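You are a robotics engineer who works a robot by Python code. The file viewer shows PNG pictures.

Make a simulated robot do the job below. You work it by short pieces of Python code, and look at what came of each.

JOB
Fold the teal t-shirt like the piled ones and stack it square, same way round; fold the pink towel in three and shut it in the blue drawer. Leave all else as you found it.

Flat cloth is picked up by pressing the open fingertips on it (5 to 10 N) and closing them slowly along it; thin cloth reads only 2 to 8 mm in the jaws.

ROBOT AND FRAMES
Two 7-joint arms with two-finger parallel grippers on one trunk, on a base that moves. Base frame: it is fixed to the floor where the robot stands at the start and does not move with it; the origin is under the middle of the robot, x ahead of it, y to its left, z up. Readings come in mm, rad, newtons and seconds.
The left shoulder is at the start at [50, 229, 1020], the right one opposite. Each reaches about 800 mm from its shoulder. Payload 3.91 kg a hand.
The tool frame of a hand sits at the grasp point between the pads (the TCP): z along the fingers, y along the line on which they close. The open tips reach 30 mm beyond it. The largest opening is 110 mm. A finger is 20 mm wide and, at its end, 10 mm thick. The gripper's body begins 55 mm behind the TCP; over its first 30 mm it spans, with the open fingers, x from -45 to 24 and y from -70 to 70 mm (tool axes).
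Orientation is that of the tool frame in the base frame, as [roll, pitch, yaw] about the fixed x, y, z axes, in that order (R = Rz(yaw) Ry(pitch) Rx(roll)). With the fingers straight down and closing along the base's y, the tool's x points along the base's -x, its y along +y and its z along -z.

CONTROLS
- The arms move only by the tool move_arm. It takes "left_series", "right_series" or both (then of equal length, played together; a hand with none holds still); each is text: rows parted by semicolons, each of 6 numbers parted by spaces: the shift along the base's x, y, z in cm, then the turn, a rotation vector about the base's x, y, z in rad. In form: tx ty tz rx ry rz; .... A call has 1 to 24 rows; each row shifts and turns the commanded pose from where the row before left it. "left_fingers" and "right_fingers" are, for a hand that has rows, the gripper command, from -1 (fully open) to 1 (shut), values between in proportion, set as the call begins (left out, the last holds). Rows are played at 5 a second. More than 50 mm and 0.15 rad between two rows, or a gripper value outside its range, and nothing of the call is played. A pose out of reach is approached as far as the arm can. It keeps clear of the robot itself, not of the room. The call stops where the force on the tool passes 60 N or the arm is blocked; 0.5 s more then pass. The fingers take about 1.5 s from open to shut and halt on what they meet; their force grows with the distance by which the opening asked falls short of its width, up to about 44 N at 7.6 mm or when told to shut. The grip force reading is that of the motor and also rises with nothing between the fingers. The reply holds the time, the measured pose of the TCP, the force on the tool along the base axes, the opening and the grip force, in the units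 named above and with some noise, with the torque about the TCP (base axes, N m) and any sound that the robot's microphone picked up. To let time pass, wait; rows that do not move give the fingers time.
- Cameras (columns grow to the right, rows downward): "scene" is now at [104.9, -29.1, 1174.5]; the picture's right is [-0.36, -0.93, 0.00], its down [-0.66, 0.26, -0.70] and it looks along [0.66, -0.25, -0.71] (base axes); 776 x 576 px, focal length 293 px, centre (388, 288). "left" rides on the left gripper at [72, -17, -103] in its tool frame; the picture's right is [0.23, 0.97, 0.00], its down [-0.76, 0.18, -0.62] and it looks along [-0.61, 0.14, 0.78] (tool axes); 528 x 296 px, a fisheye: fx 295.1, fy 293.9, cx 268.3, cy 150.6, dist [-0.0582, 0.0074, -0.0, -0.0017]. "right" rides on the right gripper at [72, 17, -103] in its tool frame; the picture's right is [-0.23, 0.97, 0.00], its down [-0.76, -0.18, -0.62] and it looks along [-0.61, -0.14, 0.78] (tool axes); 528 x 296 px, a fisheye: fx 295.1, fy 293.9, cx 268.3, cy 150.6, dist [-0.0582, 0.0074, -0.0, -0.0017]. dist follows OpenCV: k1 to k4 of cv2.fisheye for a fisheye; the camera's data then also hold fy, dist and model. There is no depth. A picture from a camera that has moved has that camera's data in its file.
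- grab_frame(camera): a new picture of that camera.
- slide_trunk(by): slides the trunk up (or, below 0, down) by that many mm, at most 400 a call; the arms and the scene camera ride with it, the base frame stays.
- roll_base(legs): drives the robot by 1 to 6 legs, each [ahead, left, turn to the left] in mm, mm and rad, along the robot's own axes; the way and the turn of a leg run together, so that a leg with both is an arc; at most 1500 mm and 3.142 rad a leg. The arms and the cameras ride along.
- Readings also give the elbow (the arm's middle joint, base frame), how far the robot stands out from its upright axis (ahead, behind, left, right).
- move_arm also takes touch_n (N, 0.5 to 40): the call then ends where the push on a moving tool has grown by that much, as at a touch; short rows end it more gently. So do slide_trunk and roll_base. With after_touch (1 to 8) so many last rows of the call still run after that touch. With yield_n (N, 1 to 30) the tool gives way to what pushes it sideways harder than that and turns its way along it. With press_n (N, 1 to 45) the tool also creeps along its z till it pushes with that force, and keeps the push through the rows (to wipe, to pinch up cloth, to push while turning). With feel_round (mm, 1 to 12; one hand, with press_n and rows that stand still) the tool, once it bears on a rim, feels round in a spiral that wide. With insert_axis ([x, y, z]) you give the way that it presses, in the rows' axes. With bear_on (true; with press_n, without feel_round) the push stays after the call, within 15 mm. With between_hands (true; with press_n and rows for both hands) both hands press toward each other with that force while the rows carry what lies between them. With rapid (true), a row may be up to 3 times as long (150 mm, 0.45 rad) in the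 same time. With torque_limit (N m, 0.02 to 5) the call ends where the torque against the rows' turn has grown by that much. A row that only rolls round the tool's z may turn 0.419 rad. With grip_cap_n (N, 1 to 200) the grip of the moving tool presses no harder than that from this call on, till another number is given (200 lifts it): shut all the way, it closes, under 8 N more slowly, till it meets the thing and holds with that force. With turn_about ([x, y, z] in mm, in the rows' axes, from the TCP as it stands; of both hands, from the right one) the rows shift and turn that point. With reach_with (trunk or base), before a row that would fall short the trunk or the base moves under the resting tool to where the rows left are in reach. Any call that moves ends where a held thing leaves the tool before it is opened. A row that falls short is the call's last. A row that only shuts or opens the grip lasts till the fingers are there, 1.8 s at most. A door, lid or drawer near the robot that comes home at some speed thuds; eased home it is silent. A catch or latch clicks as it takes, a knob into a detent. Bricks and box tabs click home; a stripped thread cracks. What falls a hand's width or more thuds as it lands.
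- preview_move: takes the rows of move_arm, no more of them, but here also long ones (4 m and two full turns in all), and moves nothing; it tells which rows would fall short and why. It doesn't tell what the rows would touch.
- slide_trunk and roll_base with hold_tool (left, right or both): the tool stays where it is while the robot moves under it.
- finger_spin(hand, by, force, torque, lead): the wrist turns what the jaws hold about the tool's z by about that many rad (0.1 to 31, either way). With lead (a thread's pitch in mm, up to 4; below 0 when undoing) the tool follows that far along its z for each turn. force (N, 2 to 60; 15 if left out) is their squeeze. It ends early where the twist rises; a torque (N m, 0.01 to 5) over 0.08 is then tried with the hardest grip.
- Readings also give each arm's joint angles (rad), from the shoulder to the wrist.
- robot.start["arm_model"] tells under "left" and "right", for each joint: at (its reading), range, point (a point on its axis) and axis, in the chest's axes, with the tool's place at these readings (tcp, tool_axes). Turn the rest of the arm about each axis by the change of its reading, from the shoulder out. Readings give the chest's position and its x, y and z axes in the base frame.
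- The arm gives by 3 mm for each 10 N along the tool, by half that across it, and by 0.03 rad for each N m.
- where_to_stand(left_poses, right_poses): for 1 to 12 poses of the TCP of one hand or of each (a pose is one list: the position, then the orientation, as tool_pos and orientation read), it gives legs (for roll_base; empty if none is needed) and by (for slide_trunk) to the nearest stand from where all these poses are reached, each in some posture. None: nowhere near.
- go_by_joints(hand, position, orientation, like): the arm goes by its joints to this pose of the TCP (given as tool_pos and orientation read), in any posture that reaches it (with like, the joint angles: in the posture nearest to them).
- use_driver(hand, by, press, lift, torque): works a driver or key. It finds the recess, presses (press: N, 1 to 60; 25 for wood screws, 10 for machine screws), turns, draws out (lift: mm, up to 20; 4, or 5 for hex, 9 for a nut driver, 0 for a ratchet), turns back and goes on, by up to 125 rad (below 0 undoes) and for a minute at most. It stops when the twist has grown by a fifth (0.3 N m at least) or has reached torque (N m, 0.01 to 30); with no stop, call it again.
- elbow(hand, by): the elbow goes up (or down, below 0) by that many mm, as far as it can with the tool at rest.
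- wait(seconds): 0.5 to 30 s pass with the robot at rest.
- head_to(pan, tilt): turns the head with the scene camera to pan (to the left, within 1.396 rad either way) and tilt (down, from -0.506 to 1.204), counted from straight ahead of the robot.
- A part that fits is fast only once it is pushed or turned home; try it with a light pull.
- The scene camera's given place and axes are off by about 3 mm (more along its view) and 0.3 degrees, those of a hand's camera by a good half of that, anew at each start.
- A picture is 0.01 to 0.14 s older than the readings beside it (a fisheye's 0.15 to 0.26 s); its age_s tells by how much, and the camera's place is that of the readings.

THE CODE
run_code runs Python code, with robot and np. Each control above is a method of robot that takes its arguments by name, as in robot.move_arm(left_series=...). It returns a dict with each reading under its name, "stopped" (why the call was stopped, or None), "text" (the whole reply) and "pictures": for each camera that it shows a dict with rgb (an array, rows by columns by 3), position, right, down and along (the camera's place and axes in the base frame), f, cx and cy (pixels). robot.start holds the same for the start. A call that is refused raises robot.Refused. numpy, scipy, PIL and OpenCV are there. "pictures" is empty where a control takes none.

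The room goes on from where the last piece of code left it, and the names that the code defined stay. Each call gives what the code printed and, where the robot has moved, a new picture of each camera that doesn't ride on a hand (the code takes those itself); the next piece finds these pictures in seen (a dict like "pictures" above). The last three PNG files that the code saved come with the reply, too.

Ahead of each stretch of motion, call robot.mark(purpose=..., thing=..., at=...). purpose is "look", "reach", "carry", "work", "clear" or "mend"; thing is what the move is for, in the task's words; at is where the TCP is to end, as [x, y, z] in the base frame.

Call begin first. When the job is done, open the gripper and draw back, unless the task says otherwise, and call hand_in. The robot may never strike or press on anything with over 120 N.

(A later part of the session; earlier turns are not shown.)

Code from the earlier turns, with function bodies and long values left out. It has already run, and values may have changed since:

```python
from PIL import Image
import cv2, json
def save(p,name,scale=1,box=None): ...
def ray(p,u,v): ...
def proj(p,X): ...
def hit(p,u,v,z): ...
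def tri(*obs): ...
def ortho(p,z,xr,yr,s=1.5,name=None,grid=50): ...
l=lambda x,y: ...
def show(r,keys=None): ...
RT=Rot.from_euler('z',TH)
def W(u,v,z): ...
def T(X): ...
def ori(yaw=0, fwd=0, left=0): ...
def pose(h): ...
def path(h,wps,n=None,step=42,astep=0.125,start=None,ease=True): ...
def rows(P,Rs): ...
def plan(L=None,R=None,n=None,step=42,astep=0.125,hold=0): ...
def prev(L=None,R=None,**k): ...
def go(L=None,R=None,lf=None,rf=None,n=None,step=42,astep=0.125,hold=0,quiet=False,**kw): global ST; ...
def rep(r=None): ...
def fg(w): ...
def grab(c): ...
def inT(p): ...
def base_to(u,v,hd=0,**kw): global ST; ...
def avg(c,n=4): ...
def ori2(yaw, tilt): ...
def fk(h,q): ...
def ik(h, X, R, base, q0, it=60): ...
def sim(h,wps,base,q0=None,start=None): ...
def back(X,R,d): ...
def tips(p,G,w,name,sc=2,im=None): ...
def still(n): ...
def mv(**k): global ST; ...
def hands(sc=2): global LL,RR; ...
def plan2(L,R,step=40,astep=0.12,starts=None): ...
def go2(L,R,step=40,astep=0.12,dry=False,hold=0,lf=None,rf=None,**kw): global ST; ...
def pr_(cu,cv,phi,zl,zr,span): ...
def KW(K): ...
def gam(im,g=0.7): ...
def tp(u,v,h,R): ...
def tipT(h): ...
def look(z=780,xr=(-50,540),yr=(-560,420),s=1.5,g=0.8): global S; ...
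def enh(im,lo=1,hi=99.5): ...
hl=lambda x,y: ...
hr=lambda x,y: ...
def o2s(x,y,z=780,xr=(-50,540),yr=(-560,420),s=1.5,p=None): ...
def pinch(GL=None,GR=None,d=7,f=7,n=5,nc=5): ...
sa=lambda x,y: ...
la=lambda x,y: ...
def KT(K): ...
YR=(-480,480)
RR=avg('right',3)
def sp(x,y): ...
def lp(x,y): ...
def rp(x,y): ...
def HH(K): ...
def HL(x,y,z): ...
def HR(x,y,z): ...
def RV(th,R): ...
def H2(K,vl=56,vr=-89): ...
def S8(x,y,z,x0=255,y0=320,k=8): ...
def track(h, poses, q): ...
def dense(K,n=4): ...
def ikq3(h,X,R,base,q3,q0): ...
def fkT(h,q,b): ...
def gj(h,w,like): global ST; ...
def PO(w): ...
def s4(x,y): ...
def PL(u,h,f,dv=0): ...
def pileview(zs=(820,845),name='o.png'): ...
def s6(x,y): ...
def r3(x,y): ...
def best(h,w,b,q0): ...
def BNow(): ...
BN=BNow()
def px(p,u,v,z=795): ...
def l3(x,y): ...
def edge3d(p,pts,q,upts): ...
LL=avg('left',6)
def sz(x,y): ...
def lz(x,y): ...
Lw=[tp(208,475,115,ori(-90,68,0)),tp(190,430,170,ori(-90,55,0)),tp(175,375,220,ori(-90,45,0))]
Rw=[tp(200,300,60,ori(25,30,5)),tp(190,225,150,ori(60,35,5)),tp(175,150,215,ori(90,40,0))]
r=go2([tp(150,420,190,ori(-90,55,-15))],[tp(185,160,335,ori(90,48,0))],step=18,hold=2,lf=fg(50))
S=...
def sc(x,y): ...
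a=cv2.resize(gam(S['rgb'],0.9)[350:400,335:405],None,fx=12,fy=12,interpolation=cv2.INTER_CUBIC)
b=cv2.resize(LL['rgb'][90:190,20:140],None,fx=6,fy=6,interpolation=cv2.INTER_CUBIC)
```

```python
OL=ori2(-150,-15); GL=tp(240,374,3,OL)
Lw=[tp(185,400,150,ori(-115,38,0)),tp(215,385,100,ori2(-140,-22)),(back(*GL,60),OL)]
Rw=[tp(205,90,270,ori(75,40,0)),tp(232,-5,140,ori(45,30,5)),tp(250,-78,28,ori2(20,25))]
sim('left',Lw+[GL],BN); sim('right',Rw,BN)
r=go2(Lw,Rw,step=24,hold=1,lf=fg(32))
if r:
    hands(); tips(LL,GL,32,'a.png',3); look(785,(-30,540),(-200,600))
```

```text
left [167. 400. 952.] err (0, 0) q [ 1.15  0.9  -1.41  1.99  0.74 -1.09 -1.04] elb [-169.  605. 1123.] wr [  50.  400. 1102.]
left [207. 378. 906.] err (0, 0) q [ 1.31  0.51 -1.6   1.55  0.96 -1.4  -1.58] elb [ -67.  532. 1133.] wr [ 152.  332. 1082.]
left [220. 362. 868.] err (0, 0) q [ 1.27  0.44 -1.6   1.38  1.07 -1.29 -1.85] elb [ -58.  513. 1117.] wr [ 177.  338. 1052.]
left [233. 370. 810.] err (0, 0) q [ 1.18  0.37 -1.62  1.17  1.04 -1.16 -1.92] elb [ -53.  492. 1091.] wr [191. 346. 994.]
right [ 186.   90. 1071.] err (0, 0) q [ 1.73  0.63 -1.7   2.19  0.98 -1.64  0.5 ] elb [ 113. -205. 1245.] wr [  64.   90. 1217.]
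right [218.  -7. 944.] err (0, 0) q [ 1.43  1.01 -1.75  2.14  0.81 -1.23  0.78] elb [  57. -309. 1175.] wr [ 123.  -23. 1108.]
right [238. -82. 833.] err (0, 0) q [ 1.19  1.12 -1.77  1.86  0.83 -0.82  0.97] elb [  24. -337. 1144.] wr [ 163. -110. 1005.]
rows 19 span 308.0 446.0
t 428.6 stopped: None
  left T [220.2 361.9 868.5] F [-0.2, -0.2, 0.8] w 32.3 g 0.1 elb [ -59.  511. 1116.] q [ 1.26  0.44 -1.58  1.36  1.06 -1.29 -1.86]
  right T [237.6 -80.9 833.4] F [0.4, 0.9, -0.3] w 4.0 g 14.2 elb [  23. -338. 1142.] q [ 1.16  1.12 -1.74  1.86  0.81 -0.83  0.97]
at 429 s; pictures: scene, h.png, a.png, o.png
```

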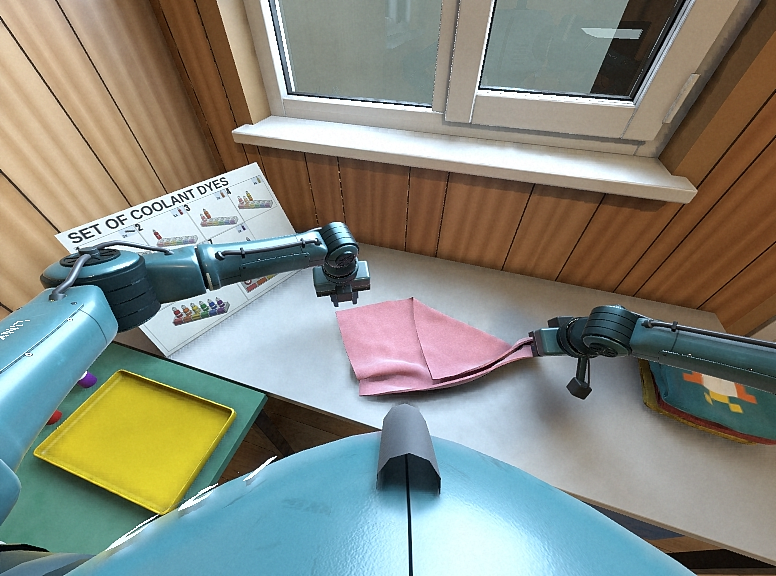

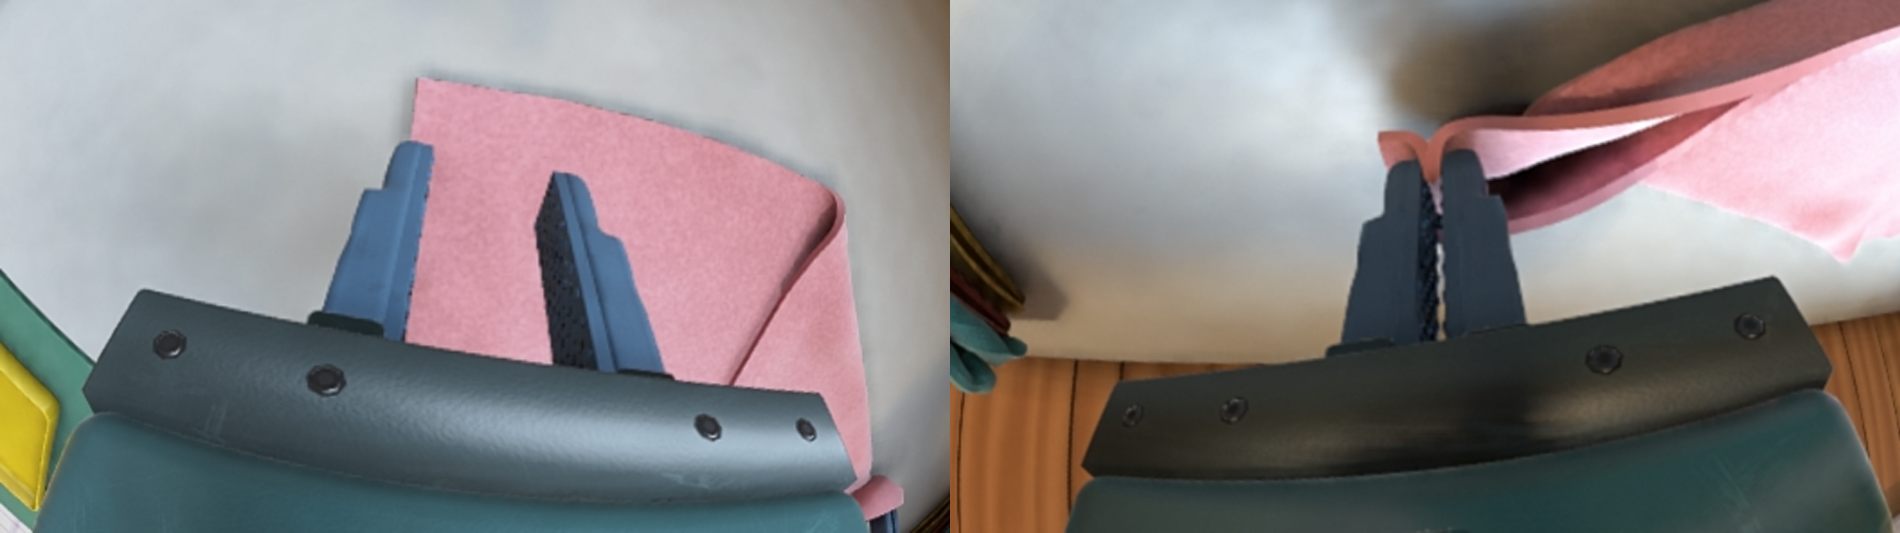

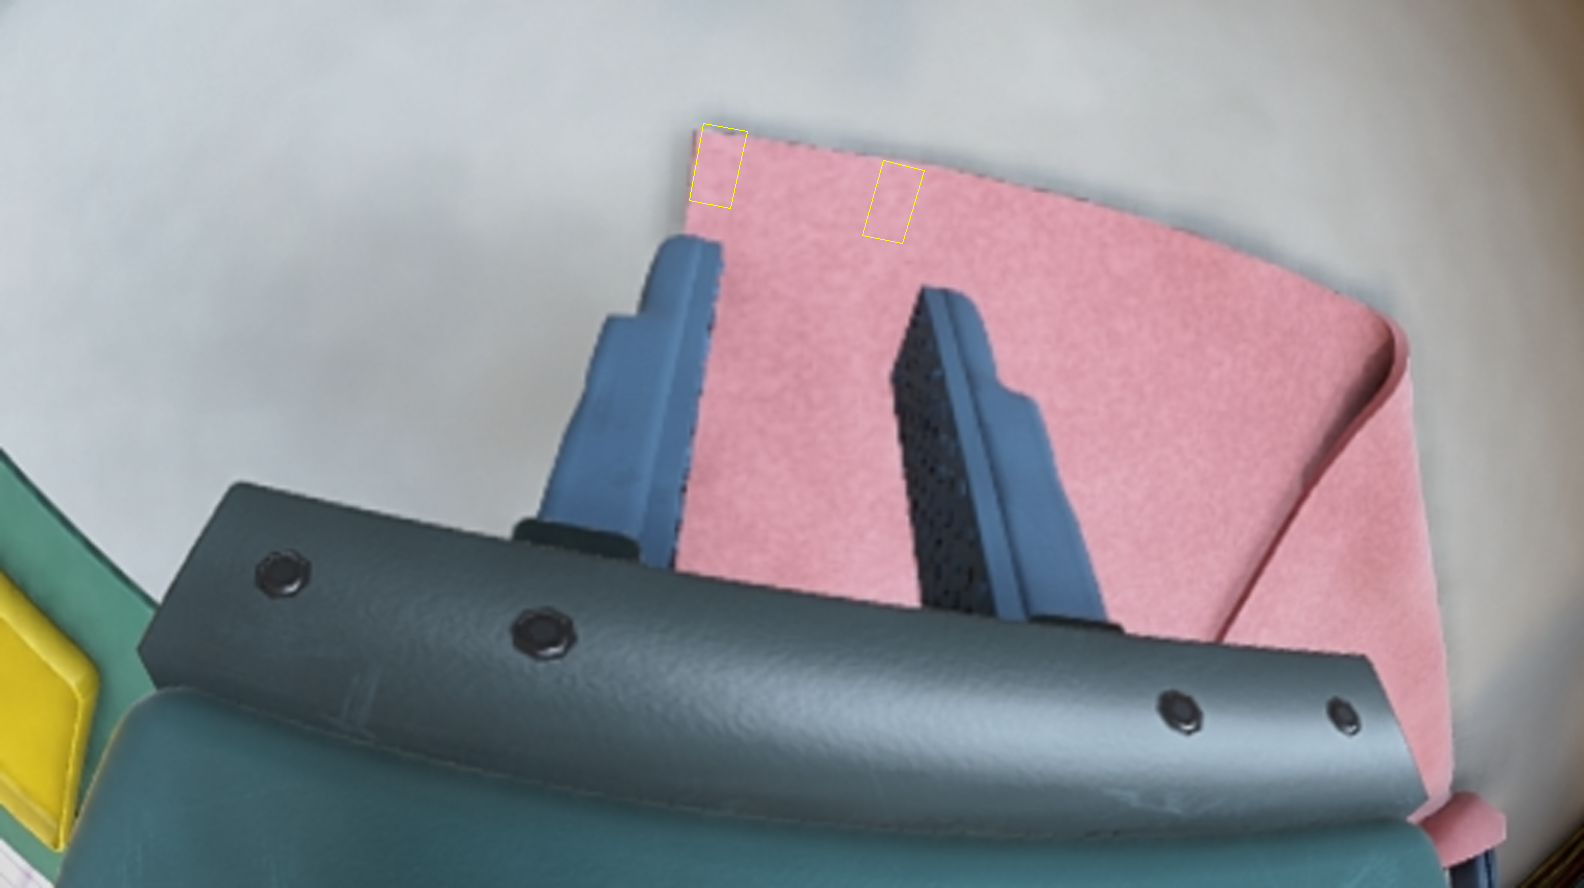

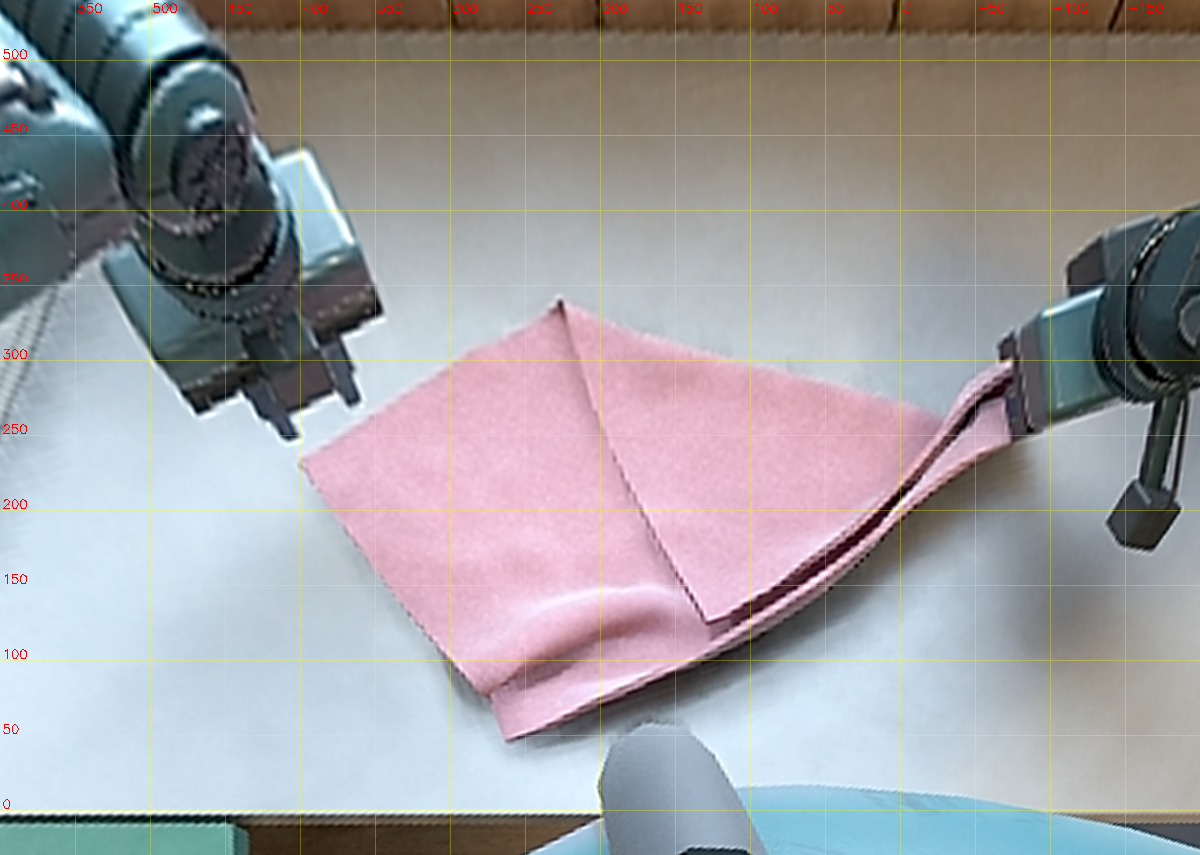

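```python
robot.mark(purpose='reach',thing='pink towel',at=list(W(65,240,810)))
mv(right_series=still(3),right_fingers=fg(32))
OR=ori2(22,22); GR=tp(72,244,4,OR)
Rw=[tp(238,-84,75,ori2(20,25)),tp(160,70,115,ori2(20,22)),tp(65,215,85,OR),(back(*GR,55),OR)]
r=prev(None,Rw+[GR])
r=go(None,Rw,step=36,hold=1)
hands(); tips(RR,GR,32,'b.png',3); GL=tp(238,371,3,OL); tips(LL,GL,32,'a.png',3)
```

```text
t 430.0 stopped: None
  left T [220.2 362.  868.3] F [-0.2, -0.2, 0.8] w 32.3 g 0.1 elb [ -59.  511. 1116.] q [ 1.25  0.44 -1.58  1.36  1.06 -1.29 -1.86]
  right T [237.6 -80.8 833.3] F [0.4, 0.9, -0.3] w 32.0 g 0.1 elb [  23. -338. 1142.] q [ 1.16  1.12 -1.74  1.86  0.81 -0.83  0.97]
rows 14 every row is in reach
t 433.2 stopped: None
  left T [220.2 361.8 868.4] F [-0.2, -0.3, 1.0] w 32.3 g 0.0 elb [ -59.  511. 1115.] q [ 1.26  0.44 -1.58  1.37  1.06 -1.3  -1.86]
  right T [ 42.5 231.5 860.7] F [0.3, 0.7, -0.2] w 32.0 g 0.0 elb [  99.  -67. 1076.] q [ 1.15  0.15 -1.76  1.89  0.72 -1.51  1.71]
at 433 s; pictures: scene, h.png, b.png, a.png
```

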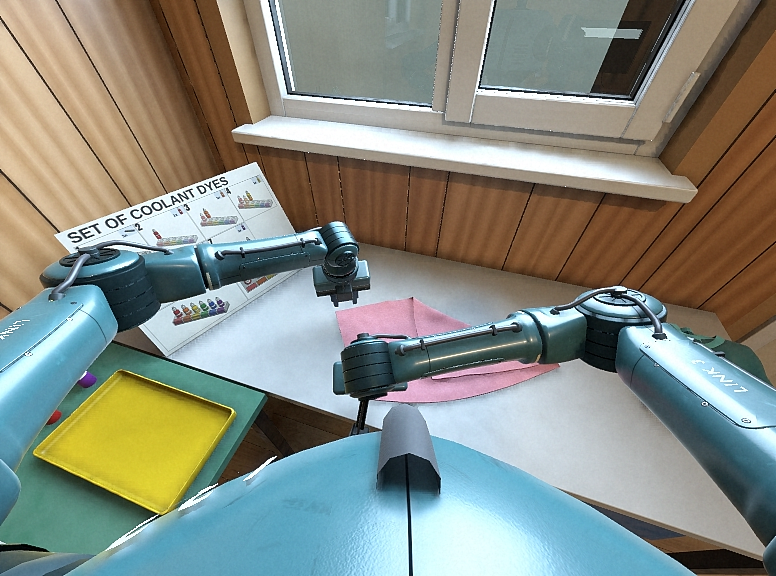

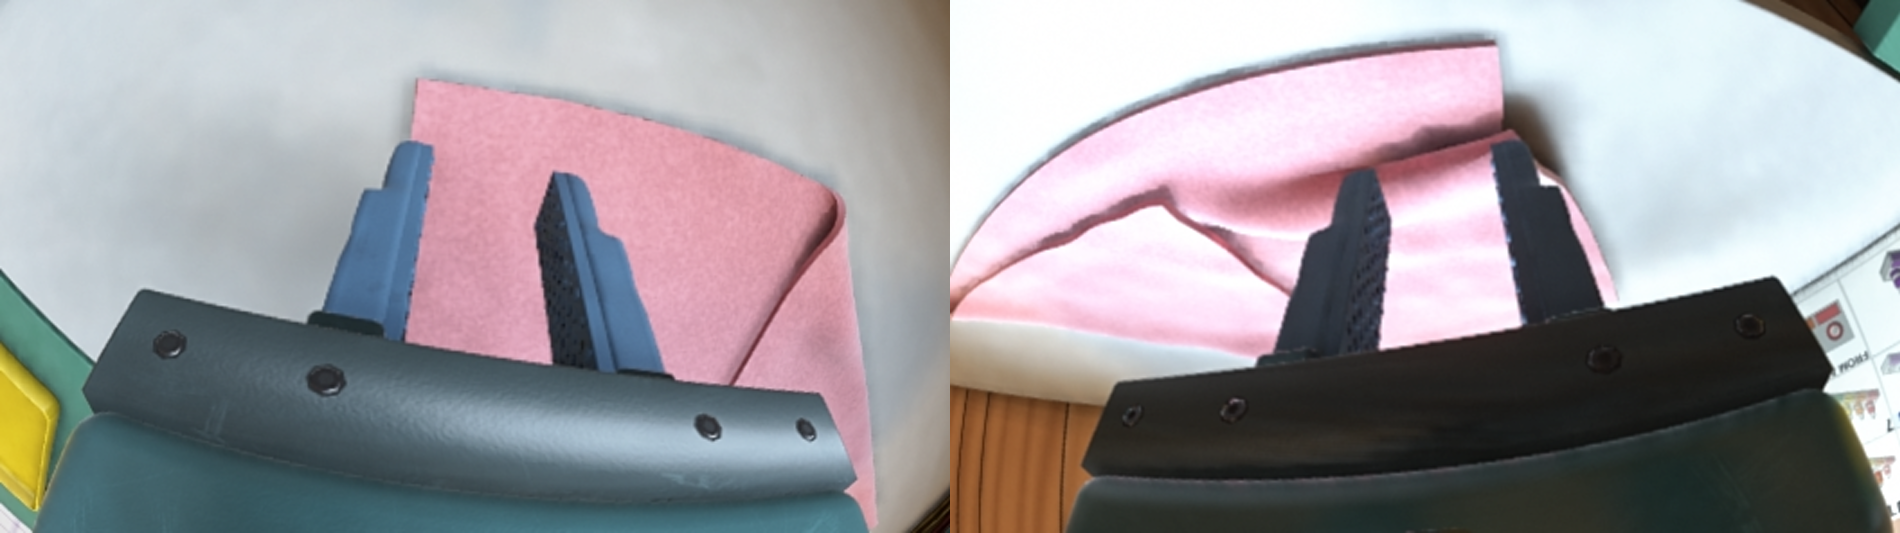

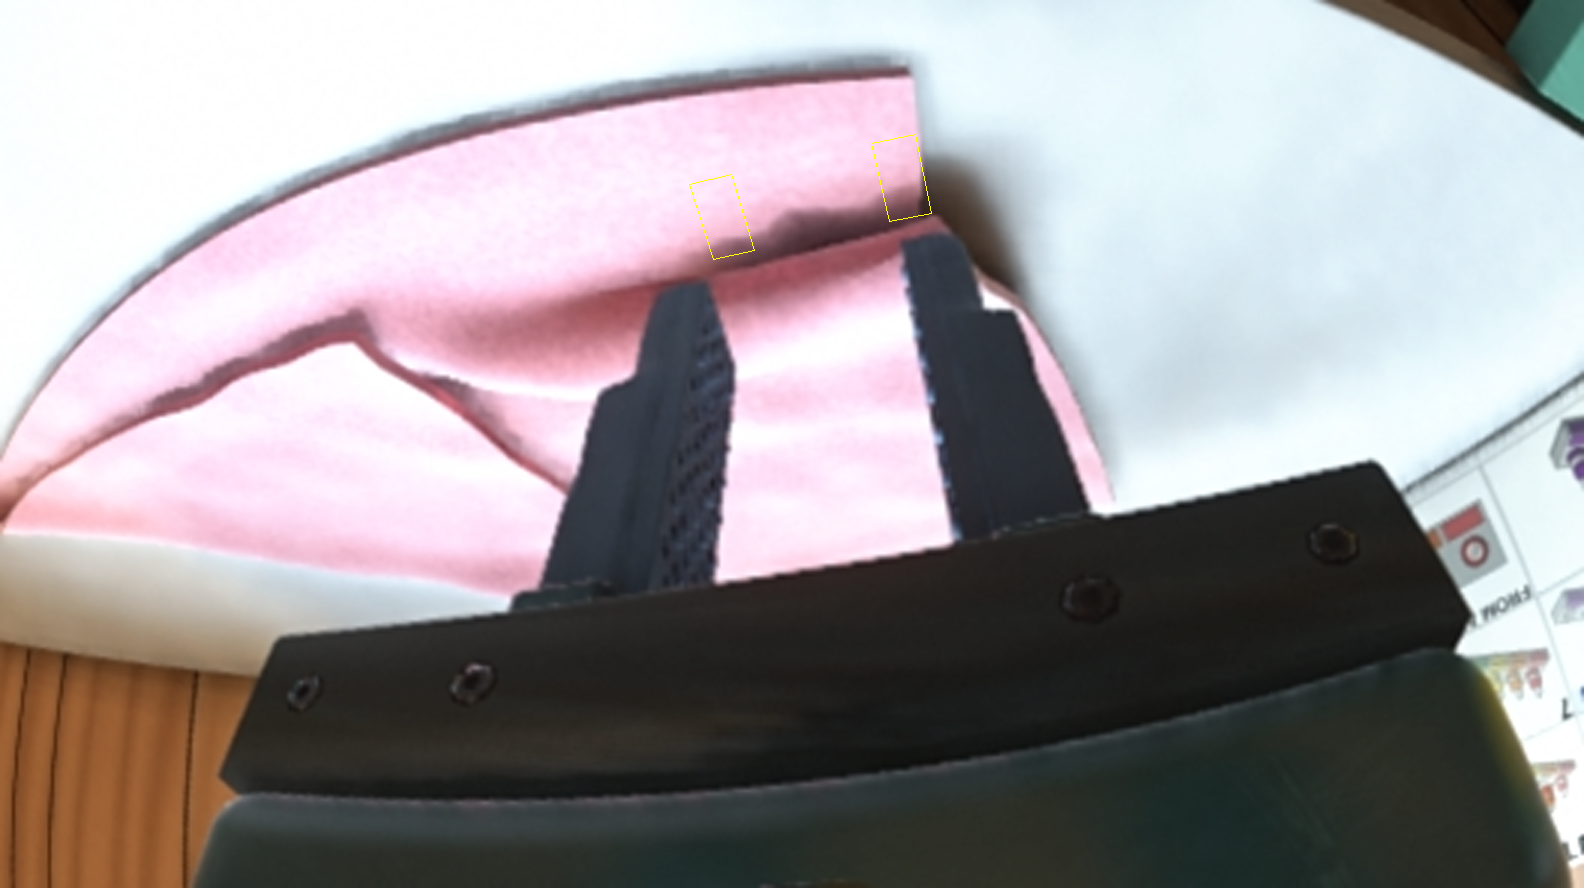

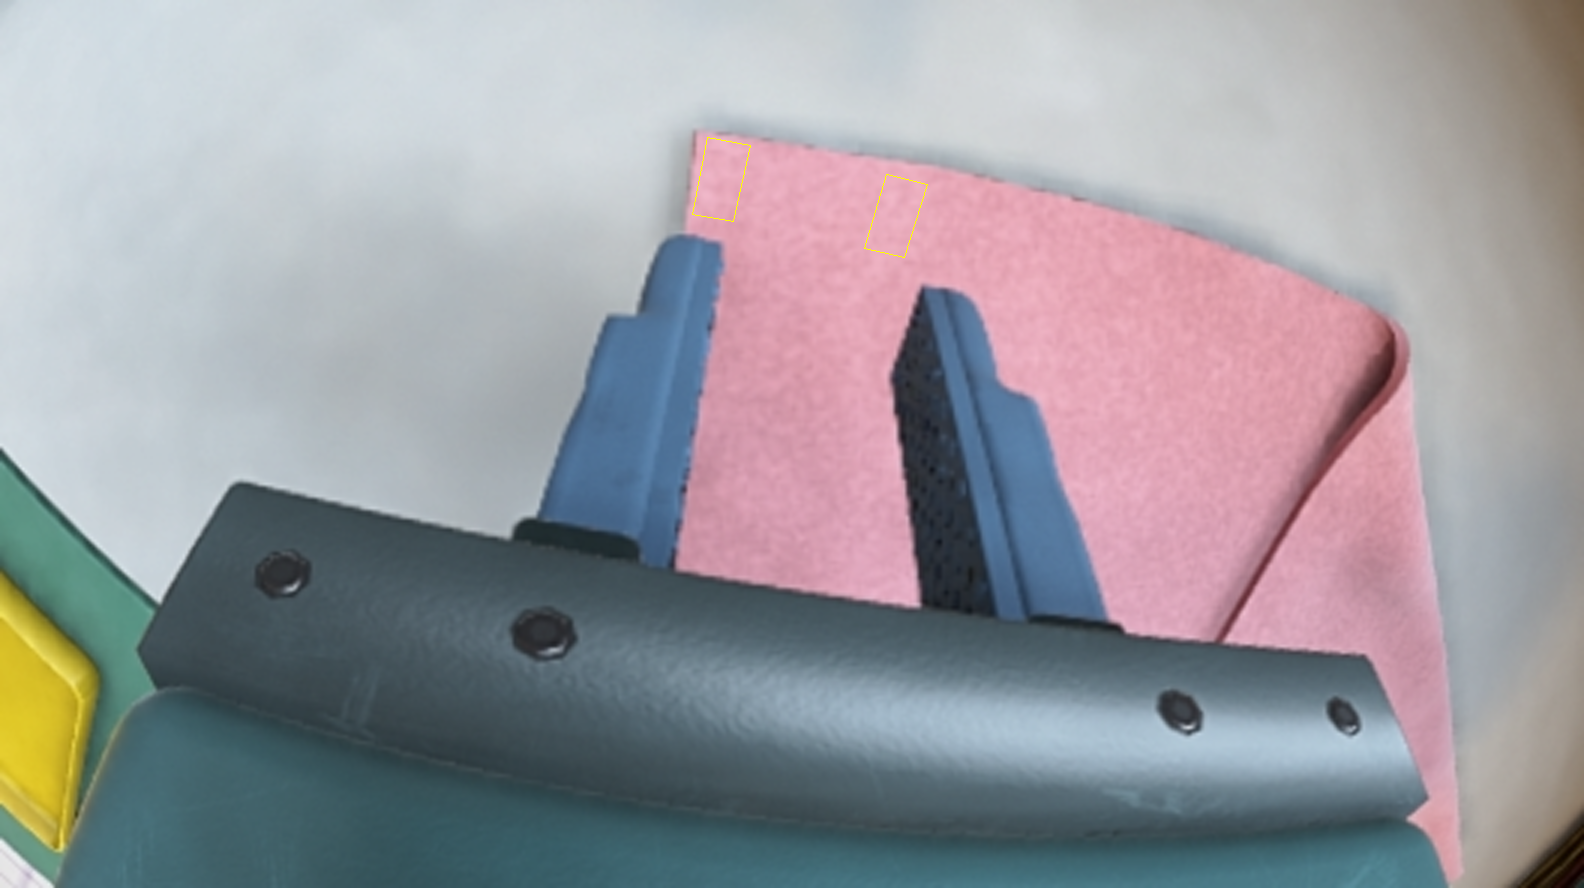

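```python
GR=tp(64.5,239,4,OR); GL=tp(238.5,371,3,OL)
pinch(GL,GR,d=7,f=7)
print(tipT('left'),tipT('right')); hands()
```

```text
t 435.5 stopped: None
  left T [230.7 367.3 813.2] F [-1.3, 0.3, 5.5] w 32.3 g 0.1 elb [ -56.  491. 1092.] q [ 1.18  0.37 -1.62  1.18  1.04 -1.16 -1.92]
  right T [ 54.4 235.6 812.2] F [-0.8, -0.4, 5.8] w 32.0 g 0.5 elb [  88.  -66. 1056.] q [ 1.08  0.14 -1.81  1.74  0.64 -1.4   1.66]
t 441.6 stopped: None
  left T [231.7 366.8 813.1] F [-0.3, -0.2, 5.9] w 5.0 g 8.3 elb [ -55.  490. 1091.] q [ 1.18  0.36 -1.61  1.18  1.04 -1.16 -1.92]
  right T [ 55.1 235.8 811.7] F [0.3, 0.8, 7.9] w 5.3 g 10.8 elb [  88.  -66. 1055.] q [ 1.08  0.14 -1.82  1.75  0.63 -1.4   1.66]
[238.23841991 370.35737395   6.06044538] [ 65.3718037  240.02525661   5.91083901]
at 442 s; pictures: scene, h.png
```

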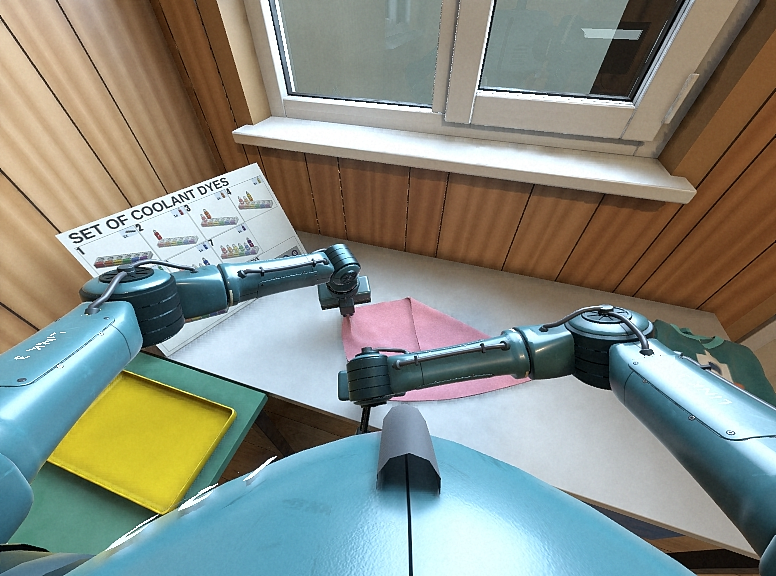

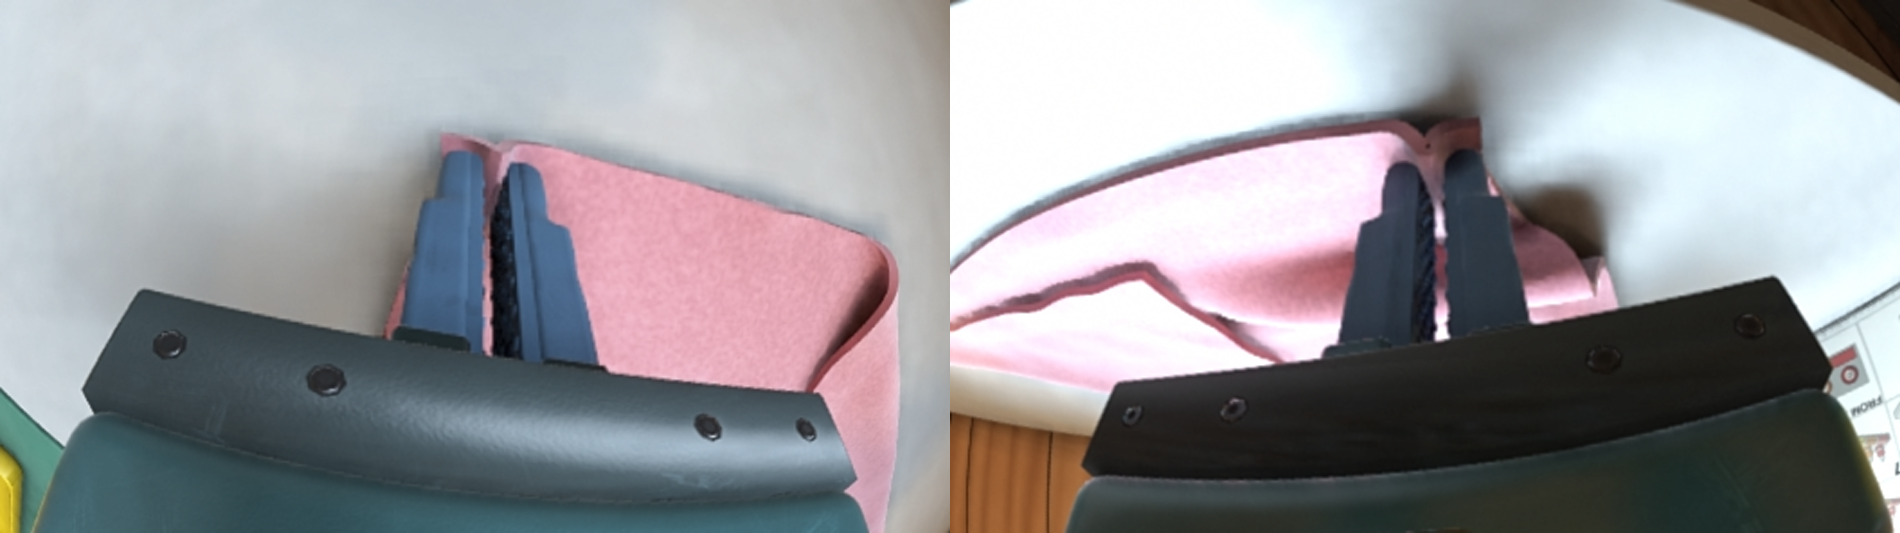

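```python
def oh(hd,yaw,f): return ori(yaw+hd,f*np.cos(np.radians(hd)),f*np.sin(np.radians(hd)))
def KP(K):
    L=[];R=[]
    for cu,cv,hd,h,span,f in K:   # hd: the pair's facing direction (deg), L on its left
        e=np.array([-np.sin(np.radians(hd)),np.cos(np.radians(hd))])*span/2
        L.append(tp(cu+e[0],cv+e[1],h,oh(hd,-90,f))); R.append(tp(cu-e[0],cv-e[1],h,oh(hd,90,f)))
    return L,R
L_,R_=KP([(150,255,-22,200,245,15),(150,215,5,360,250,30),(145,210,14.6,470,252,40)])
L_=[tp(230,365,60,ori2(-142,-15))]+L_; R_=[tp(68,225,60,ori2(35,18))]+R_
sim('left',L_,BN); sim('right',R_,BN)
robot.mark(purpose='work',thing='pink towel',at=list(W(170,90,1270)))
r=go2(L_,R_,step=22,astep=0.1,hold=3)
if r:
    hands(); S=avg('scene',4)
```

```text
left [224. 360. 867.] err (0, 0) q [ 1.25  0.4  -1.58  1.33  1.05 -1.33 -1.72] elb [ -52.  504. 1113.] wr [ 185.  330. 1051.]
left [ 189.  371. 1007.] err (0, 0) q [ 1.34  0.66 -1.3   1.65  1.32 -1.46 -1.26] elb [ -97.  566. 1152.] wr [ 143.  390. 1191.]
left [ 125.  338. 1164.] err (0, 0) q [ 1.58  0.7  -1.15  2.06  1.29 -1.73 -0.47] elb [-101.  576. 1216.] wr [  30.  330. 1329.]
left [  95.  327. 1271.] err (0, 0) q [ 1.82  0.61 -1.06  2.07  1.35 -1.94 -0.25] elb [ -91.  555. 1279.] wr [ -23.  296. 1417.]
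right [ 61. 220. 867.] err (0, 0) q [ 1.22  0.25 -1.76  1.9   0.84 -1.38  1.41] elb [ 111.  -94. 1095.] wr [  13.  186. 1047.]
right [  97.  144. 1007.] err (0, 0) q [ 1.61  0.37 -1.65  2.02  1.37 -1.67  0.71] elb [ 130. -127. 1213.] wr [  52.  163. 1190.]
right [ 146.   89. 1164.] err (0, 0) q [ 1.91  0.65 -1.47  2.15  1.44 -1.72  0.07] elb [ 100. -213. 1292.] wr [  52.   81. 1329.]
right [ 159.   83. 1271.] err (0, 0) q [ 2.06  0.69 -1.34  2.07  1.48 -1.73 -0.22] elb [  78. -232. 1327.] wr [  41.   53. 1417.]
rows 27 span 216.0 252.0
t 448.4 stopped: None
  left T [  94.8  327.8 1267.5] F [-0.1, -0.6, 0.5] w 5.0 g 7.5 elb [-121.  564. 1315.] q [ 2.    0.68 -1.28  2.07  1.44 -1.78 -0.23]
  right T [ 159.4   83.  1267.4] F [0.5, 1.7, -0.7] w 4.6 g 8.6 elb [  80. -231. 1326.] q [ 2.05  0.69 -1.35  2.08  1.46 -1.73 -0.21]
at 452 s; pictures: scene, h.png
```

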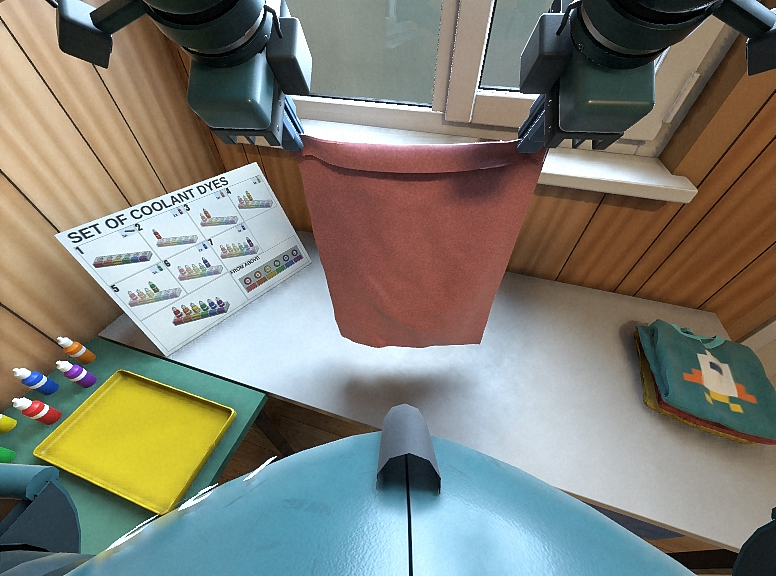

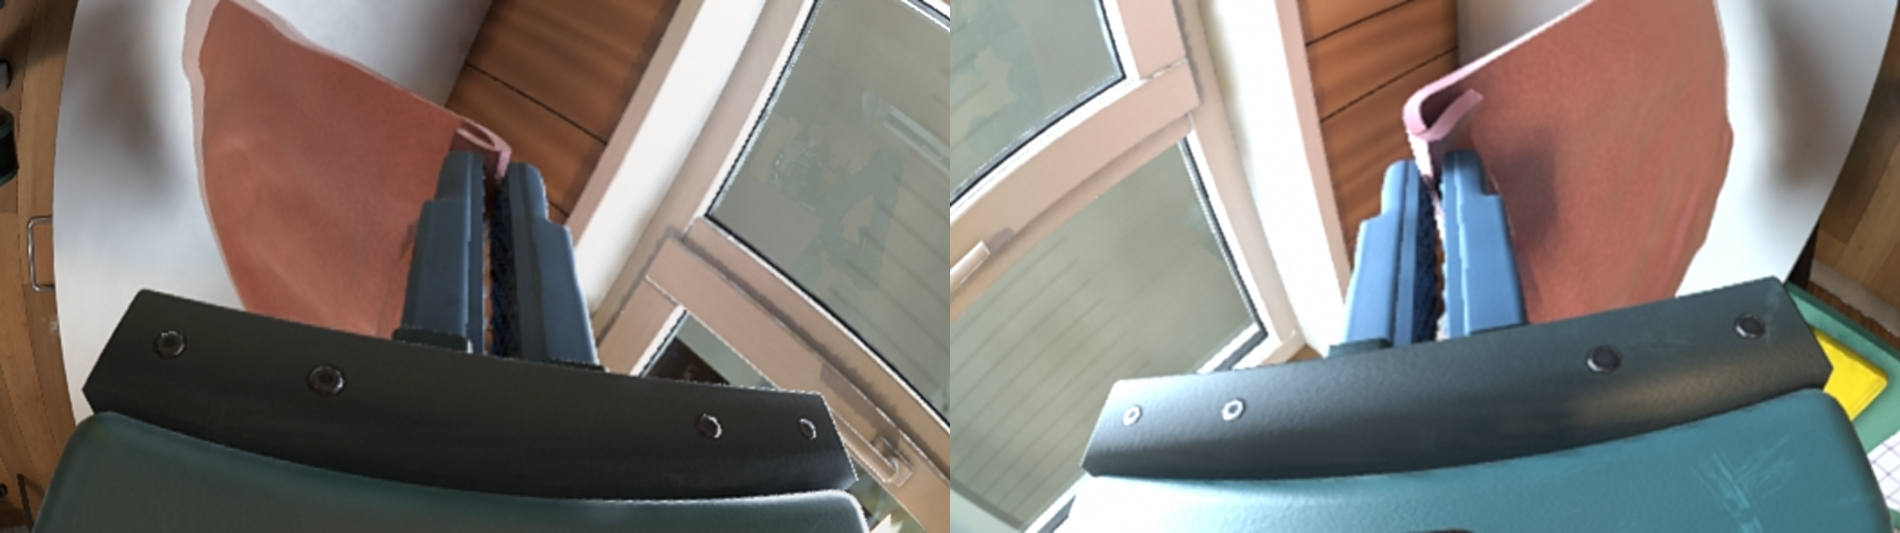

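```python
print(tipT('left'),tipT('right'))
for n,obs in {'BL':[(S,341,335),(LL,*hl(219,0))],'BR':[(S,481,343),(RR,*hr(1712,-5))]}.items():
    X,e=tri(*obs); print(n,T(X).round(),e)
# intersect with the hanging plane
a=tipT('left'); b=tipT('right'); n=np.array([-(a-b)[1],(a-b)[0],0]); n/=np.linalg.norm(n); n*=np.sign(n[0])
def onpl(p,x,y,off=8):
    o,d=ray(p,x,y); o=T(o); d=RT.inv().apply(d); t=(np.dot(np.r_[a[:2],0]-o,n)+off)/np.dot(d,n); return (o+d*t).round()
for nm,(x,y) in {'BL':(341,335),'Bm':(410,347),'BR':(481,343),'TL':(299,160),'TR':(545,152),'mL':(320,255),'mR':(512,255),'ridge':(410,144),'flap':(410,171)}.items(): print(nm,onpl(S,x,y))
Image.fromarray(cv2.resize(gam(S['rgb'],0.9)[100:370,270:580],None,fx=4,fy=4,interpolation=cv2.INTER_CUBIC)).save('s.png')
```

```text
[112.75509654 332.58050651 466.21905784] [177.59006242  87.55347908 466.24940344]
BL [125. 321. 868.] [6.5, 6.5]
BR [159.  73. 920.] [16.9, 16.9]
BL [123. 326. 861.]
Bm [159. 188. 827.]
BR [196.  50. 853.]
TL [ 120.  335. 1216.]
TR [ 192.   64. 1230.]
mL [ 121.  334. 1072.]
mR [ 194.   56. 1083.]
ridge [ 154.  209. 1236.]
flap [ 154.  208. 1206.]
at 452 s; pictures: s.png
```

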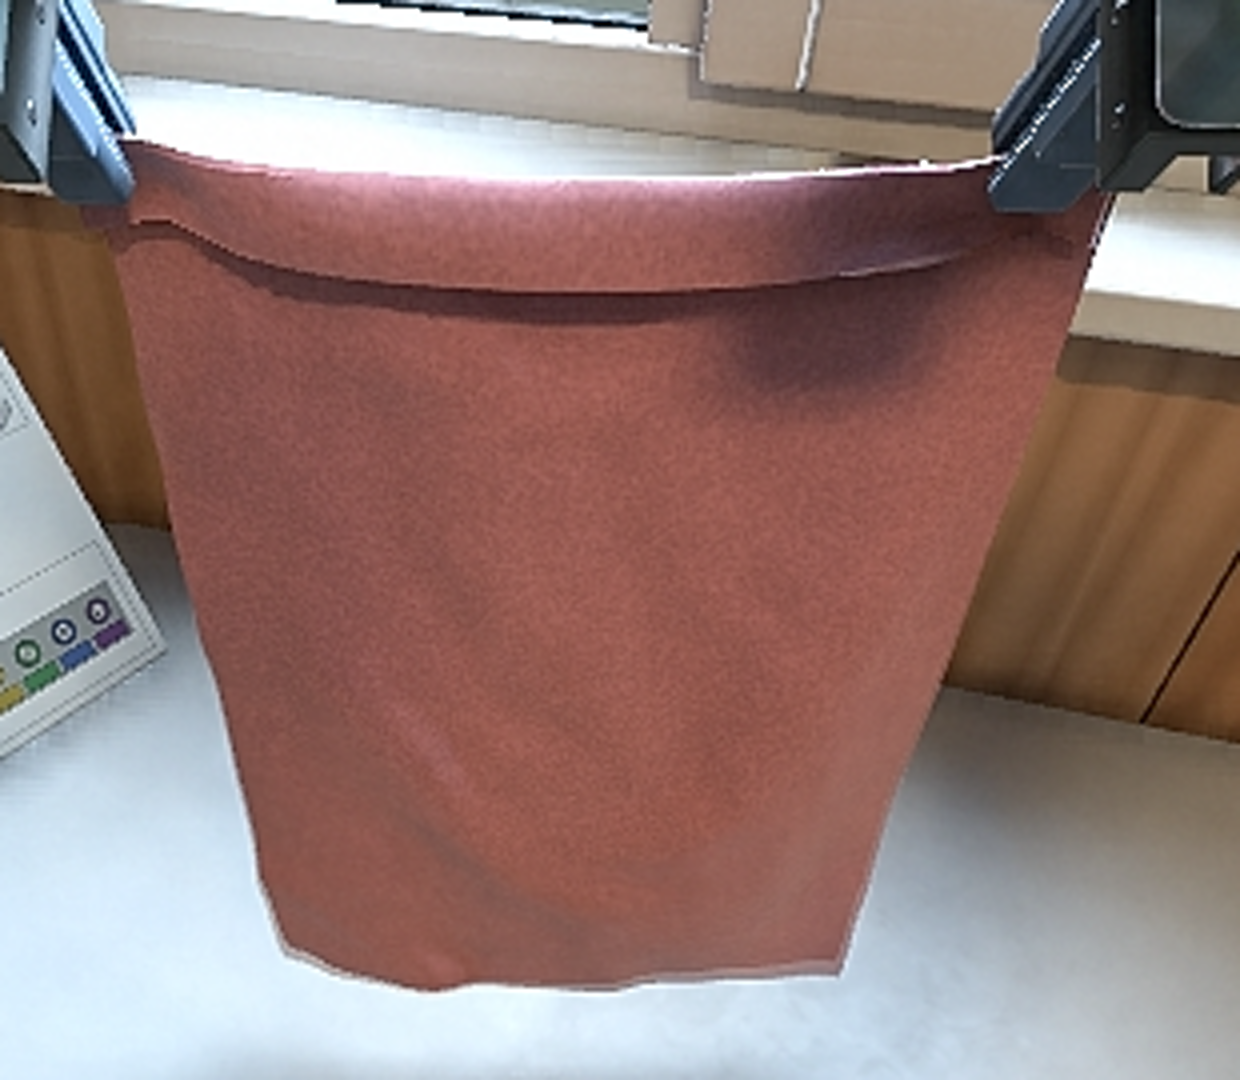

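```python
base_to(-380,-50,0); BN=BNow()
VC=-52
def ZP(K,span=254): return KP([(u,VC,0,h,span,f) for u,h,f in K])
L_,R_=ZP([(150,450,40),(212,420,38),(205,395,36),(175,372,34),(120,322,30),(62,265,25)])
sim('left',L_,BN)
r=go2(L_,R_,step=18,hold=2)
if r:
    hands(); look(783,(-30,540),YR)
```

```text
base [-375.5  -51.2    0. ] 0.003 [460.0, 300.0, 470.0, 480.0]
t 454.2 stopped: None
  left T [  47.4   77.5 1267.2] F [0.0, -0.1, 0.8] w 5.0 g 7.3 elb [-103.  358. 1315.] q [ 2.    0.68 -1.28  2.07  1.44 -1.78 -0.22]
  right T [  48.8 -175.5 1266.9] F [1.1, 1.9, -0.7] w 4.6 g 8.3 elb [-108. -462. 1325.] q [ 2.05  0.69 -1.35  2.08  1.46 -1.73 -0.21]
left [ 131.   75. 1251.] err (0, 0) q [ 1.92  0.63 -1.35  1.85  1.3  -1.65 -0.39] elb [ -81.  344. 1298.] wr [   9.   75. 1397.]
left [ 194.   75. 1222.] err (0, 0) q [ 1.84  0.55 -1.41  1.63  1.24 -1.54 -0.52] elb [ -64.  325. 1282.] wr [  77.   75. 1372.]
left [ 188.   75. 1197.] err (0.2, 0.0) q [ 1.81  0.57 -1.42  1.66  1.24 -1.53 -0.5 ] elb [ -63.  329. 1272.] wr [  76.   75. 1351.]
left [ 159.   75. 1175.] err (0.3, 0.0) q [ 1.78  0.62 -1.43  1.79  1.25 -1.56 -0.42] elb [ -69.  342. 1263.] wr [  52.   75. 1333.]
left [ 106.   75. 1126.] err (0, 0) q [ 1.72  0.68 -1.45  2.    1.26 -1.58 -0.27] elb [ -77.  359. 1244.] wr [  11.   75. 1291.]
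left [  50.   75. 1070.] err (0, 0) q [ 1.63  0.73 -1.5   2.19  1.24 -1.58 -0.13] elb [ -83.  370. 1221.] wr [ -31.   75. 1242.]
rows 23 span 253.0 254.0
t 460.2 stopped: None
  left T [  49.3   73.8 1071.2] F [-0.1, -0.3, 0.6] w 5.0 g 6.8 elb [ -87.  369. 1220.] q [ 1.63  0.72 -1.49  2.17  1.23 -1.58 -0.14]
  right T [  49.  -181.3 1070.8] F [0.5, 0.9, -0.5] w 4.6 g 8.3 elb [ -90. -477. 1232.] q [ 1.68  0.75 -1.55  2.19  1.26 -1.54 -0.13]
at 461 s; pictures: scene, h.png, o.png
```

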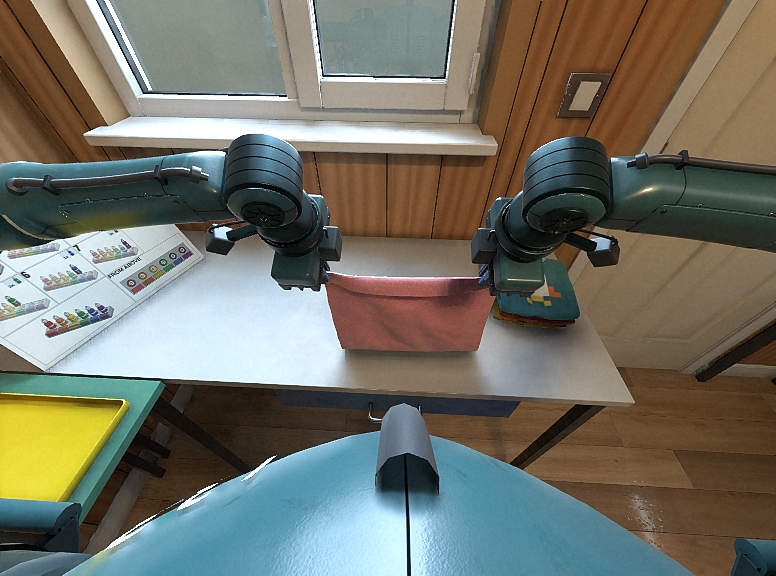

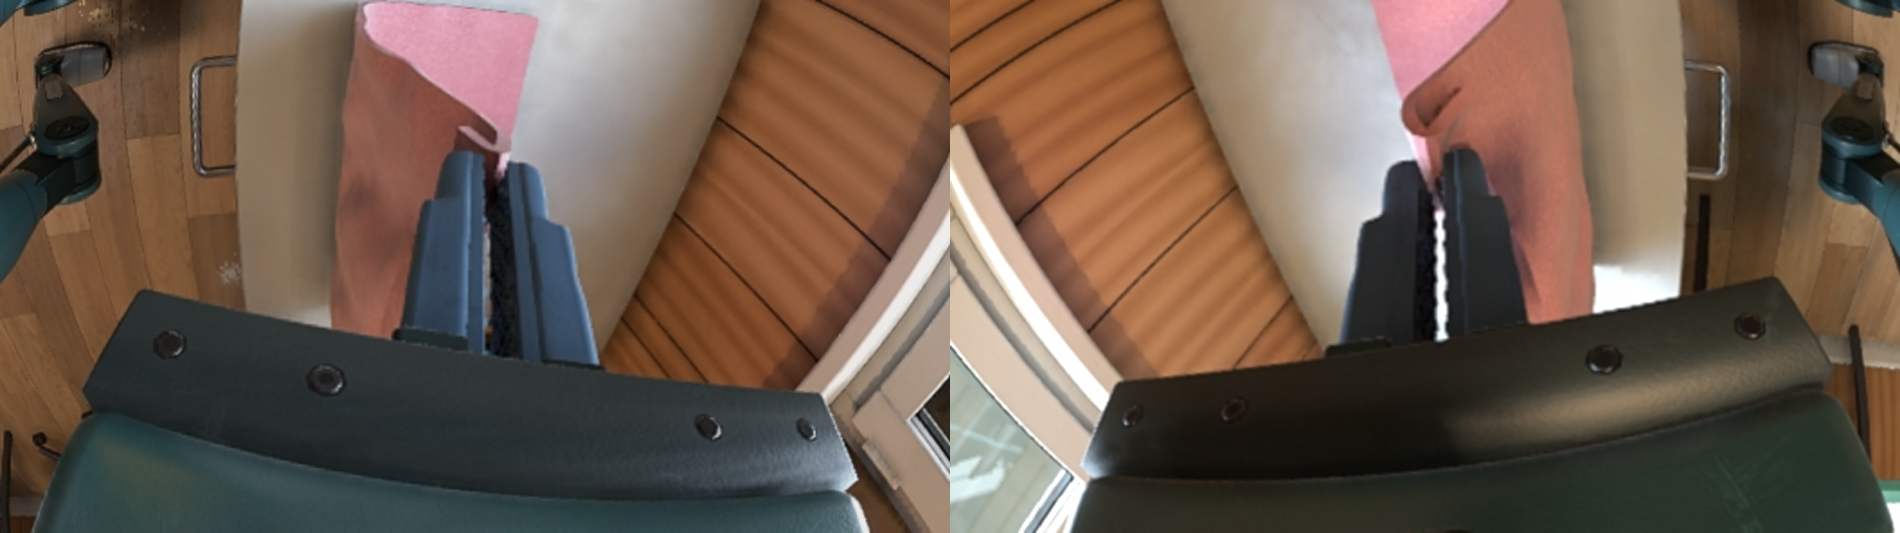

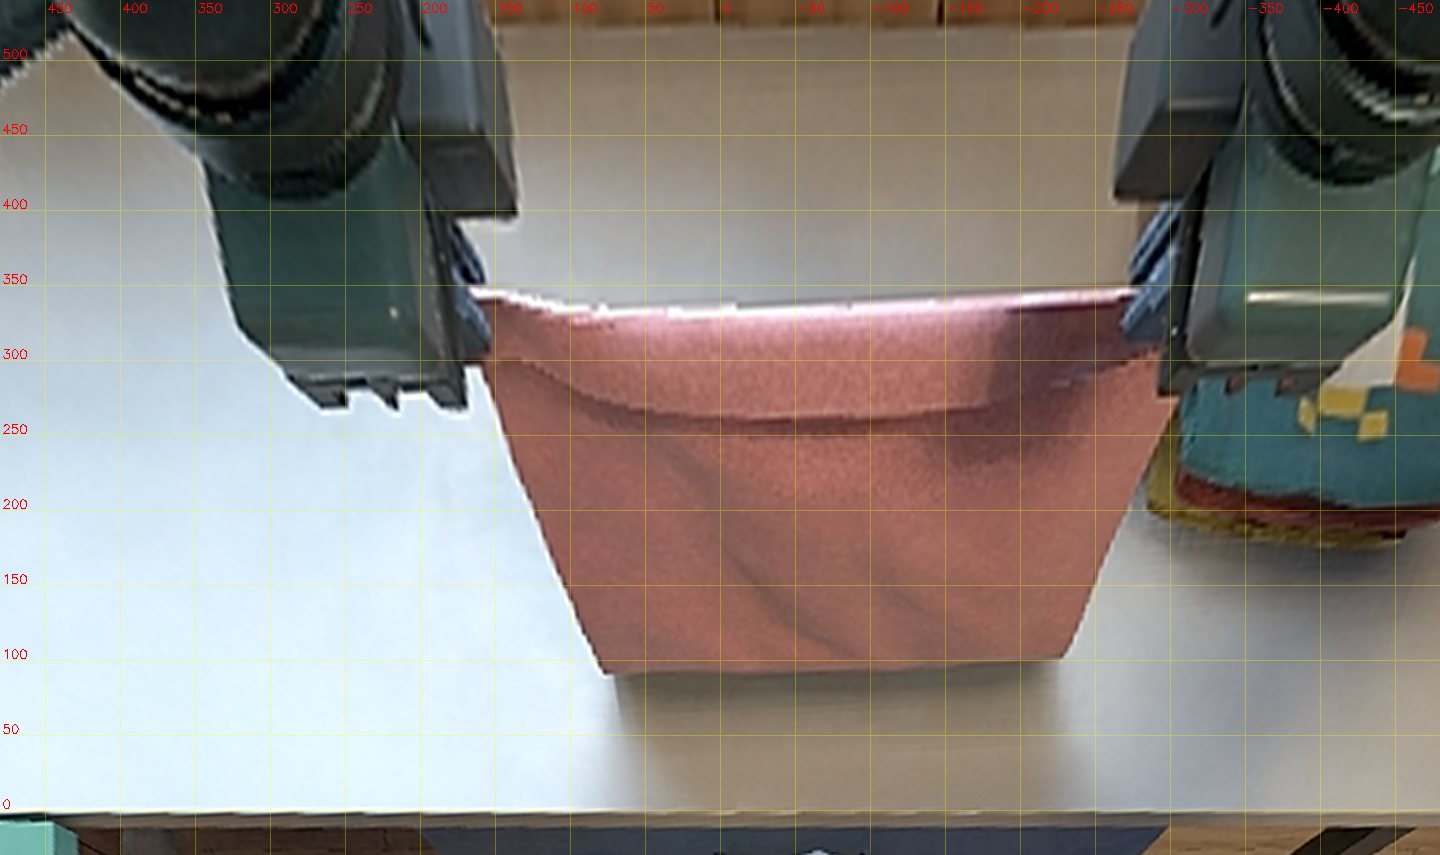

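```python
print('free end L',HL(537,16,783),HL(515,120,783),'R',HR(1372,0,783),HR(1400,90,783))
print('side edge',[HL(x,y,783) for x,y in ((480,8),(420,3),(385,2))])
# profile of the left side edge on the plane v=const
def onv(p,x,y,v):
    o,d=ray(p,x,y); o=T(o); d=RT.inv().apply(d); return (o+d*(v-o[1])/d[1]).round()
v0=HL(480,8,783)[1]
print([onv(LL,*hl(x,y),v0) for x,y in ((385,2),(368,6),(360,18),(366,36),(400,58),(450,98))])
```

```text
free end L [234.  77. 783.] [242. -23. 783.] R [ 236. -200.  783.] [ 234. -114.  783.]
side edge [array([181.,  76., 783.]), array([131.,  75., 783.]), array([104.,  74., 783.])]
[array([100.,  76., 796.]), array([ 83.,  76., 814.]), array([ 69.,  76., 853.]), array([ 63.,  76., 896.]), array([ 70.,  76., 933.]), array([ 76.,  76., 983.])]
at 461 s; pictures: none, as the robot has not moved
```

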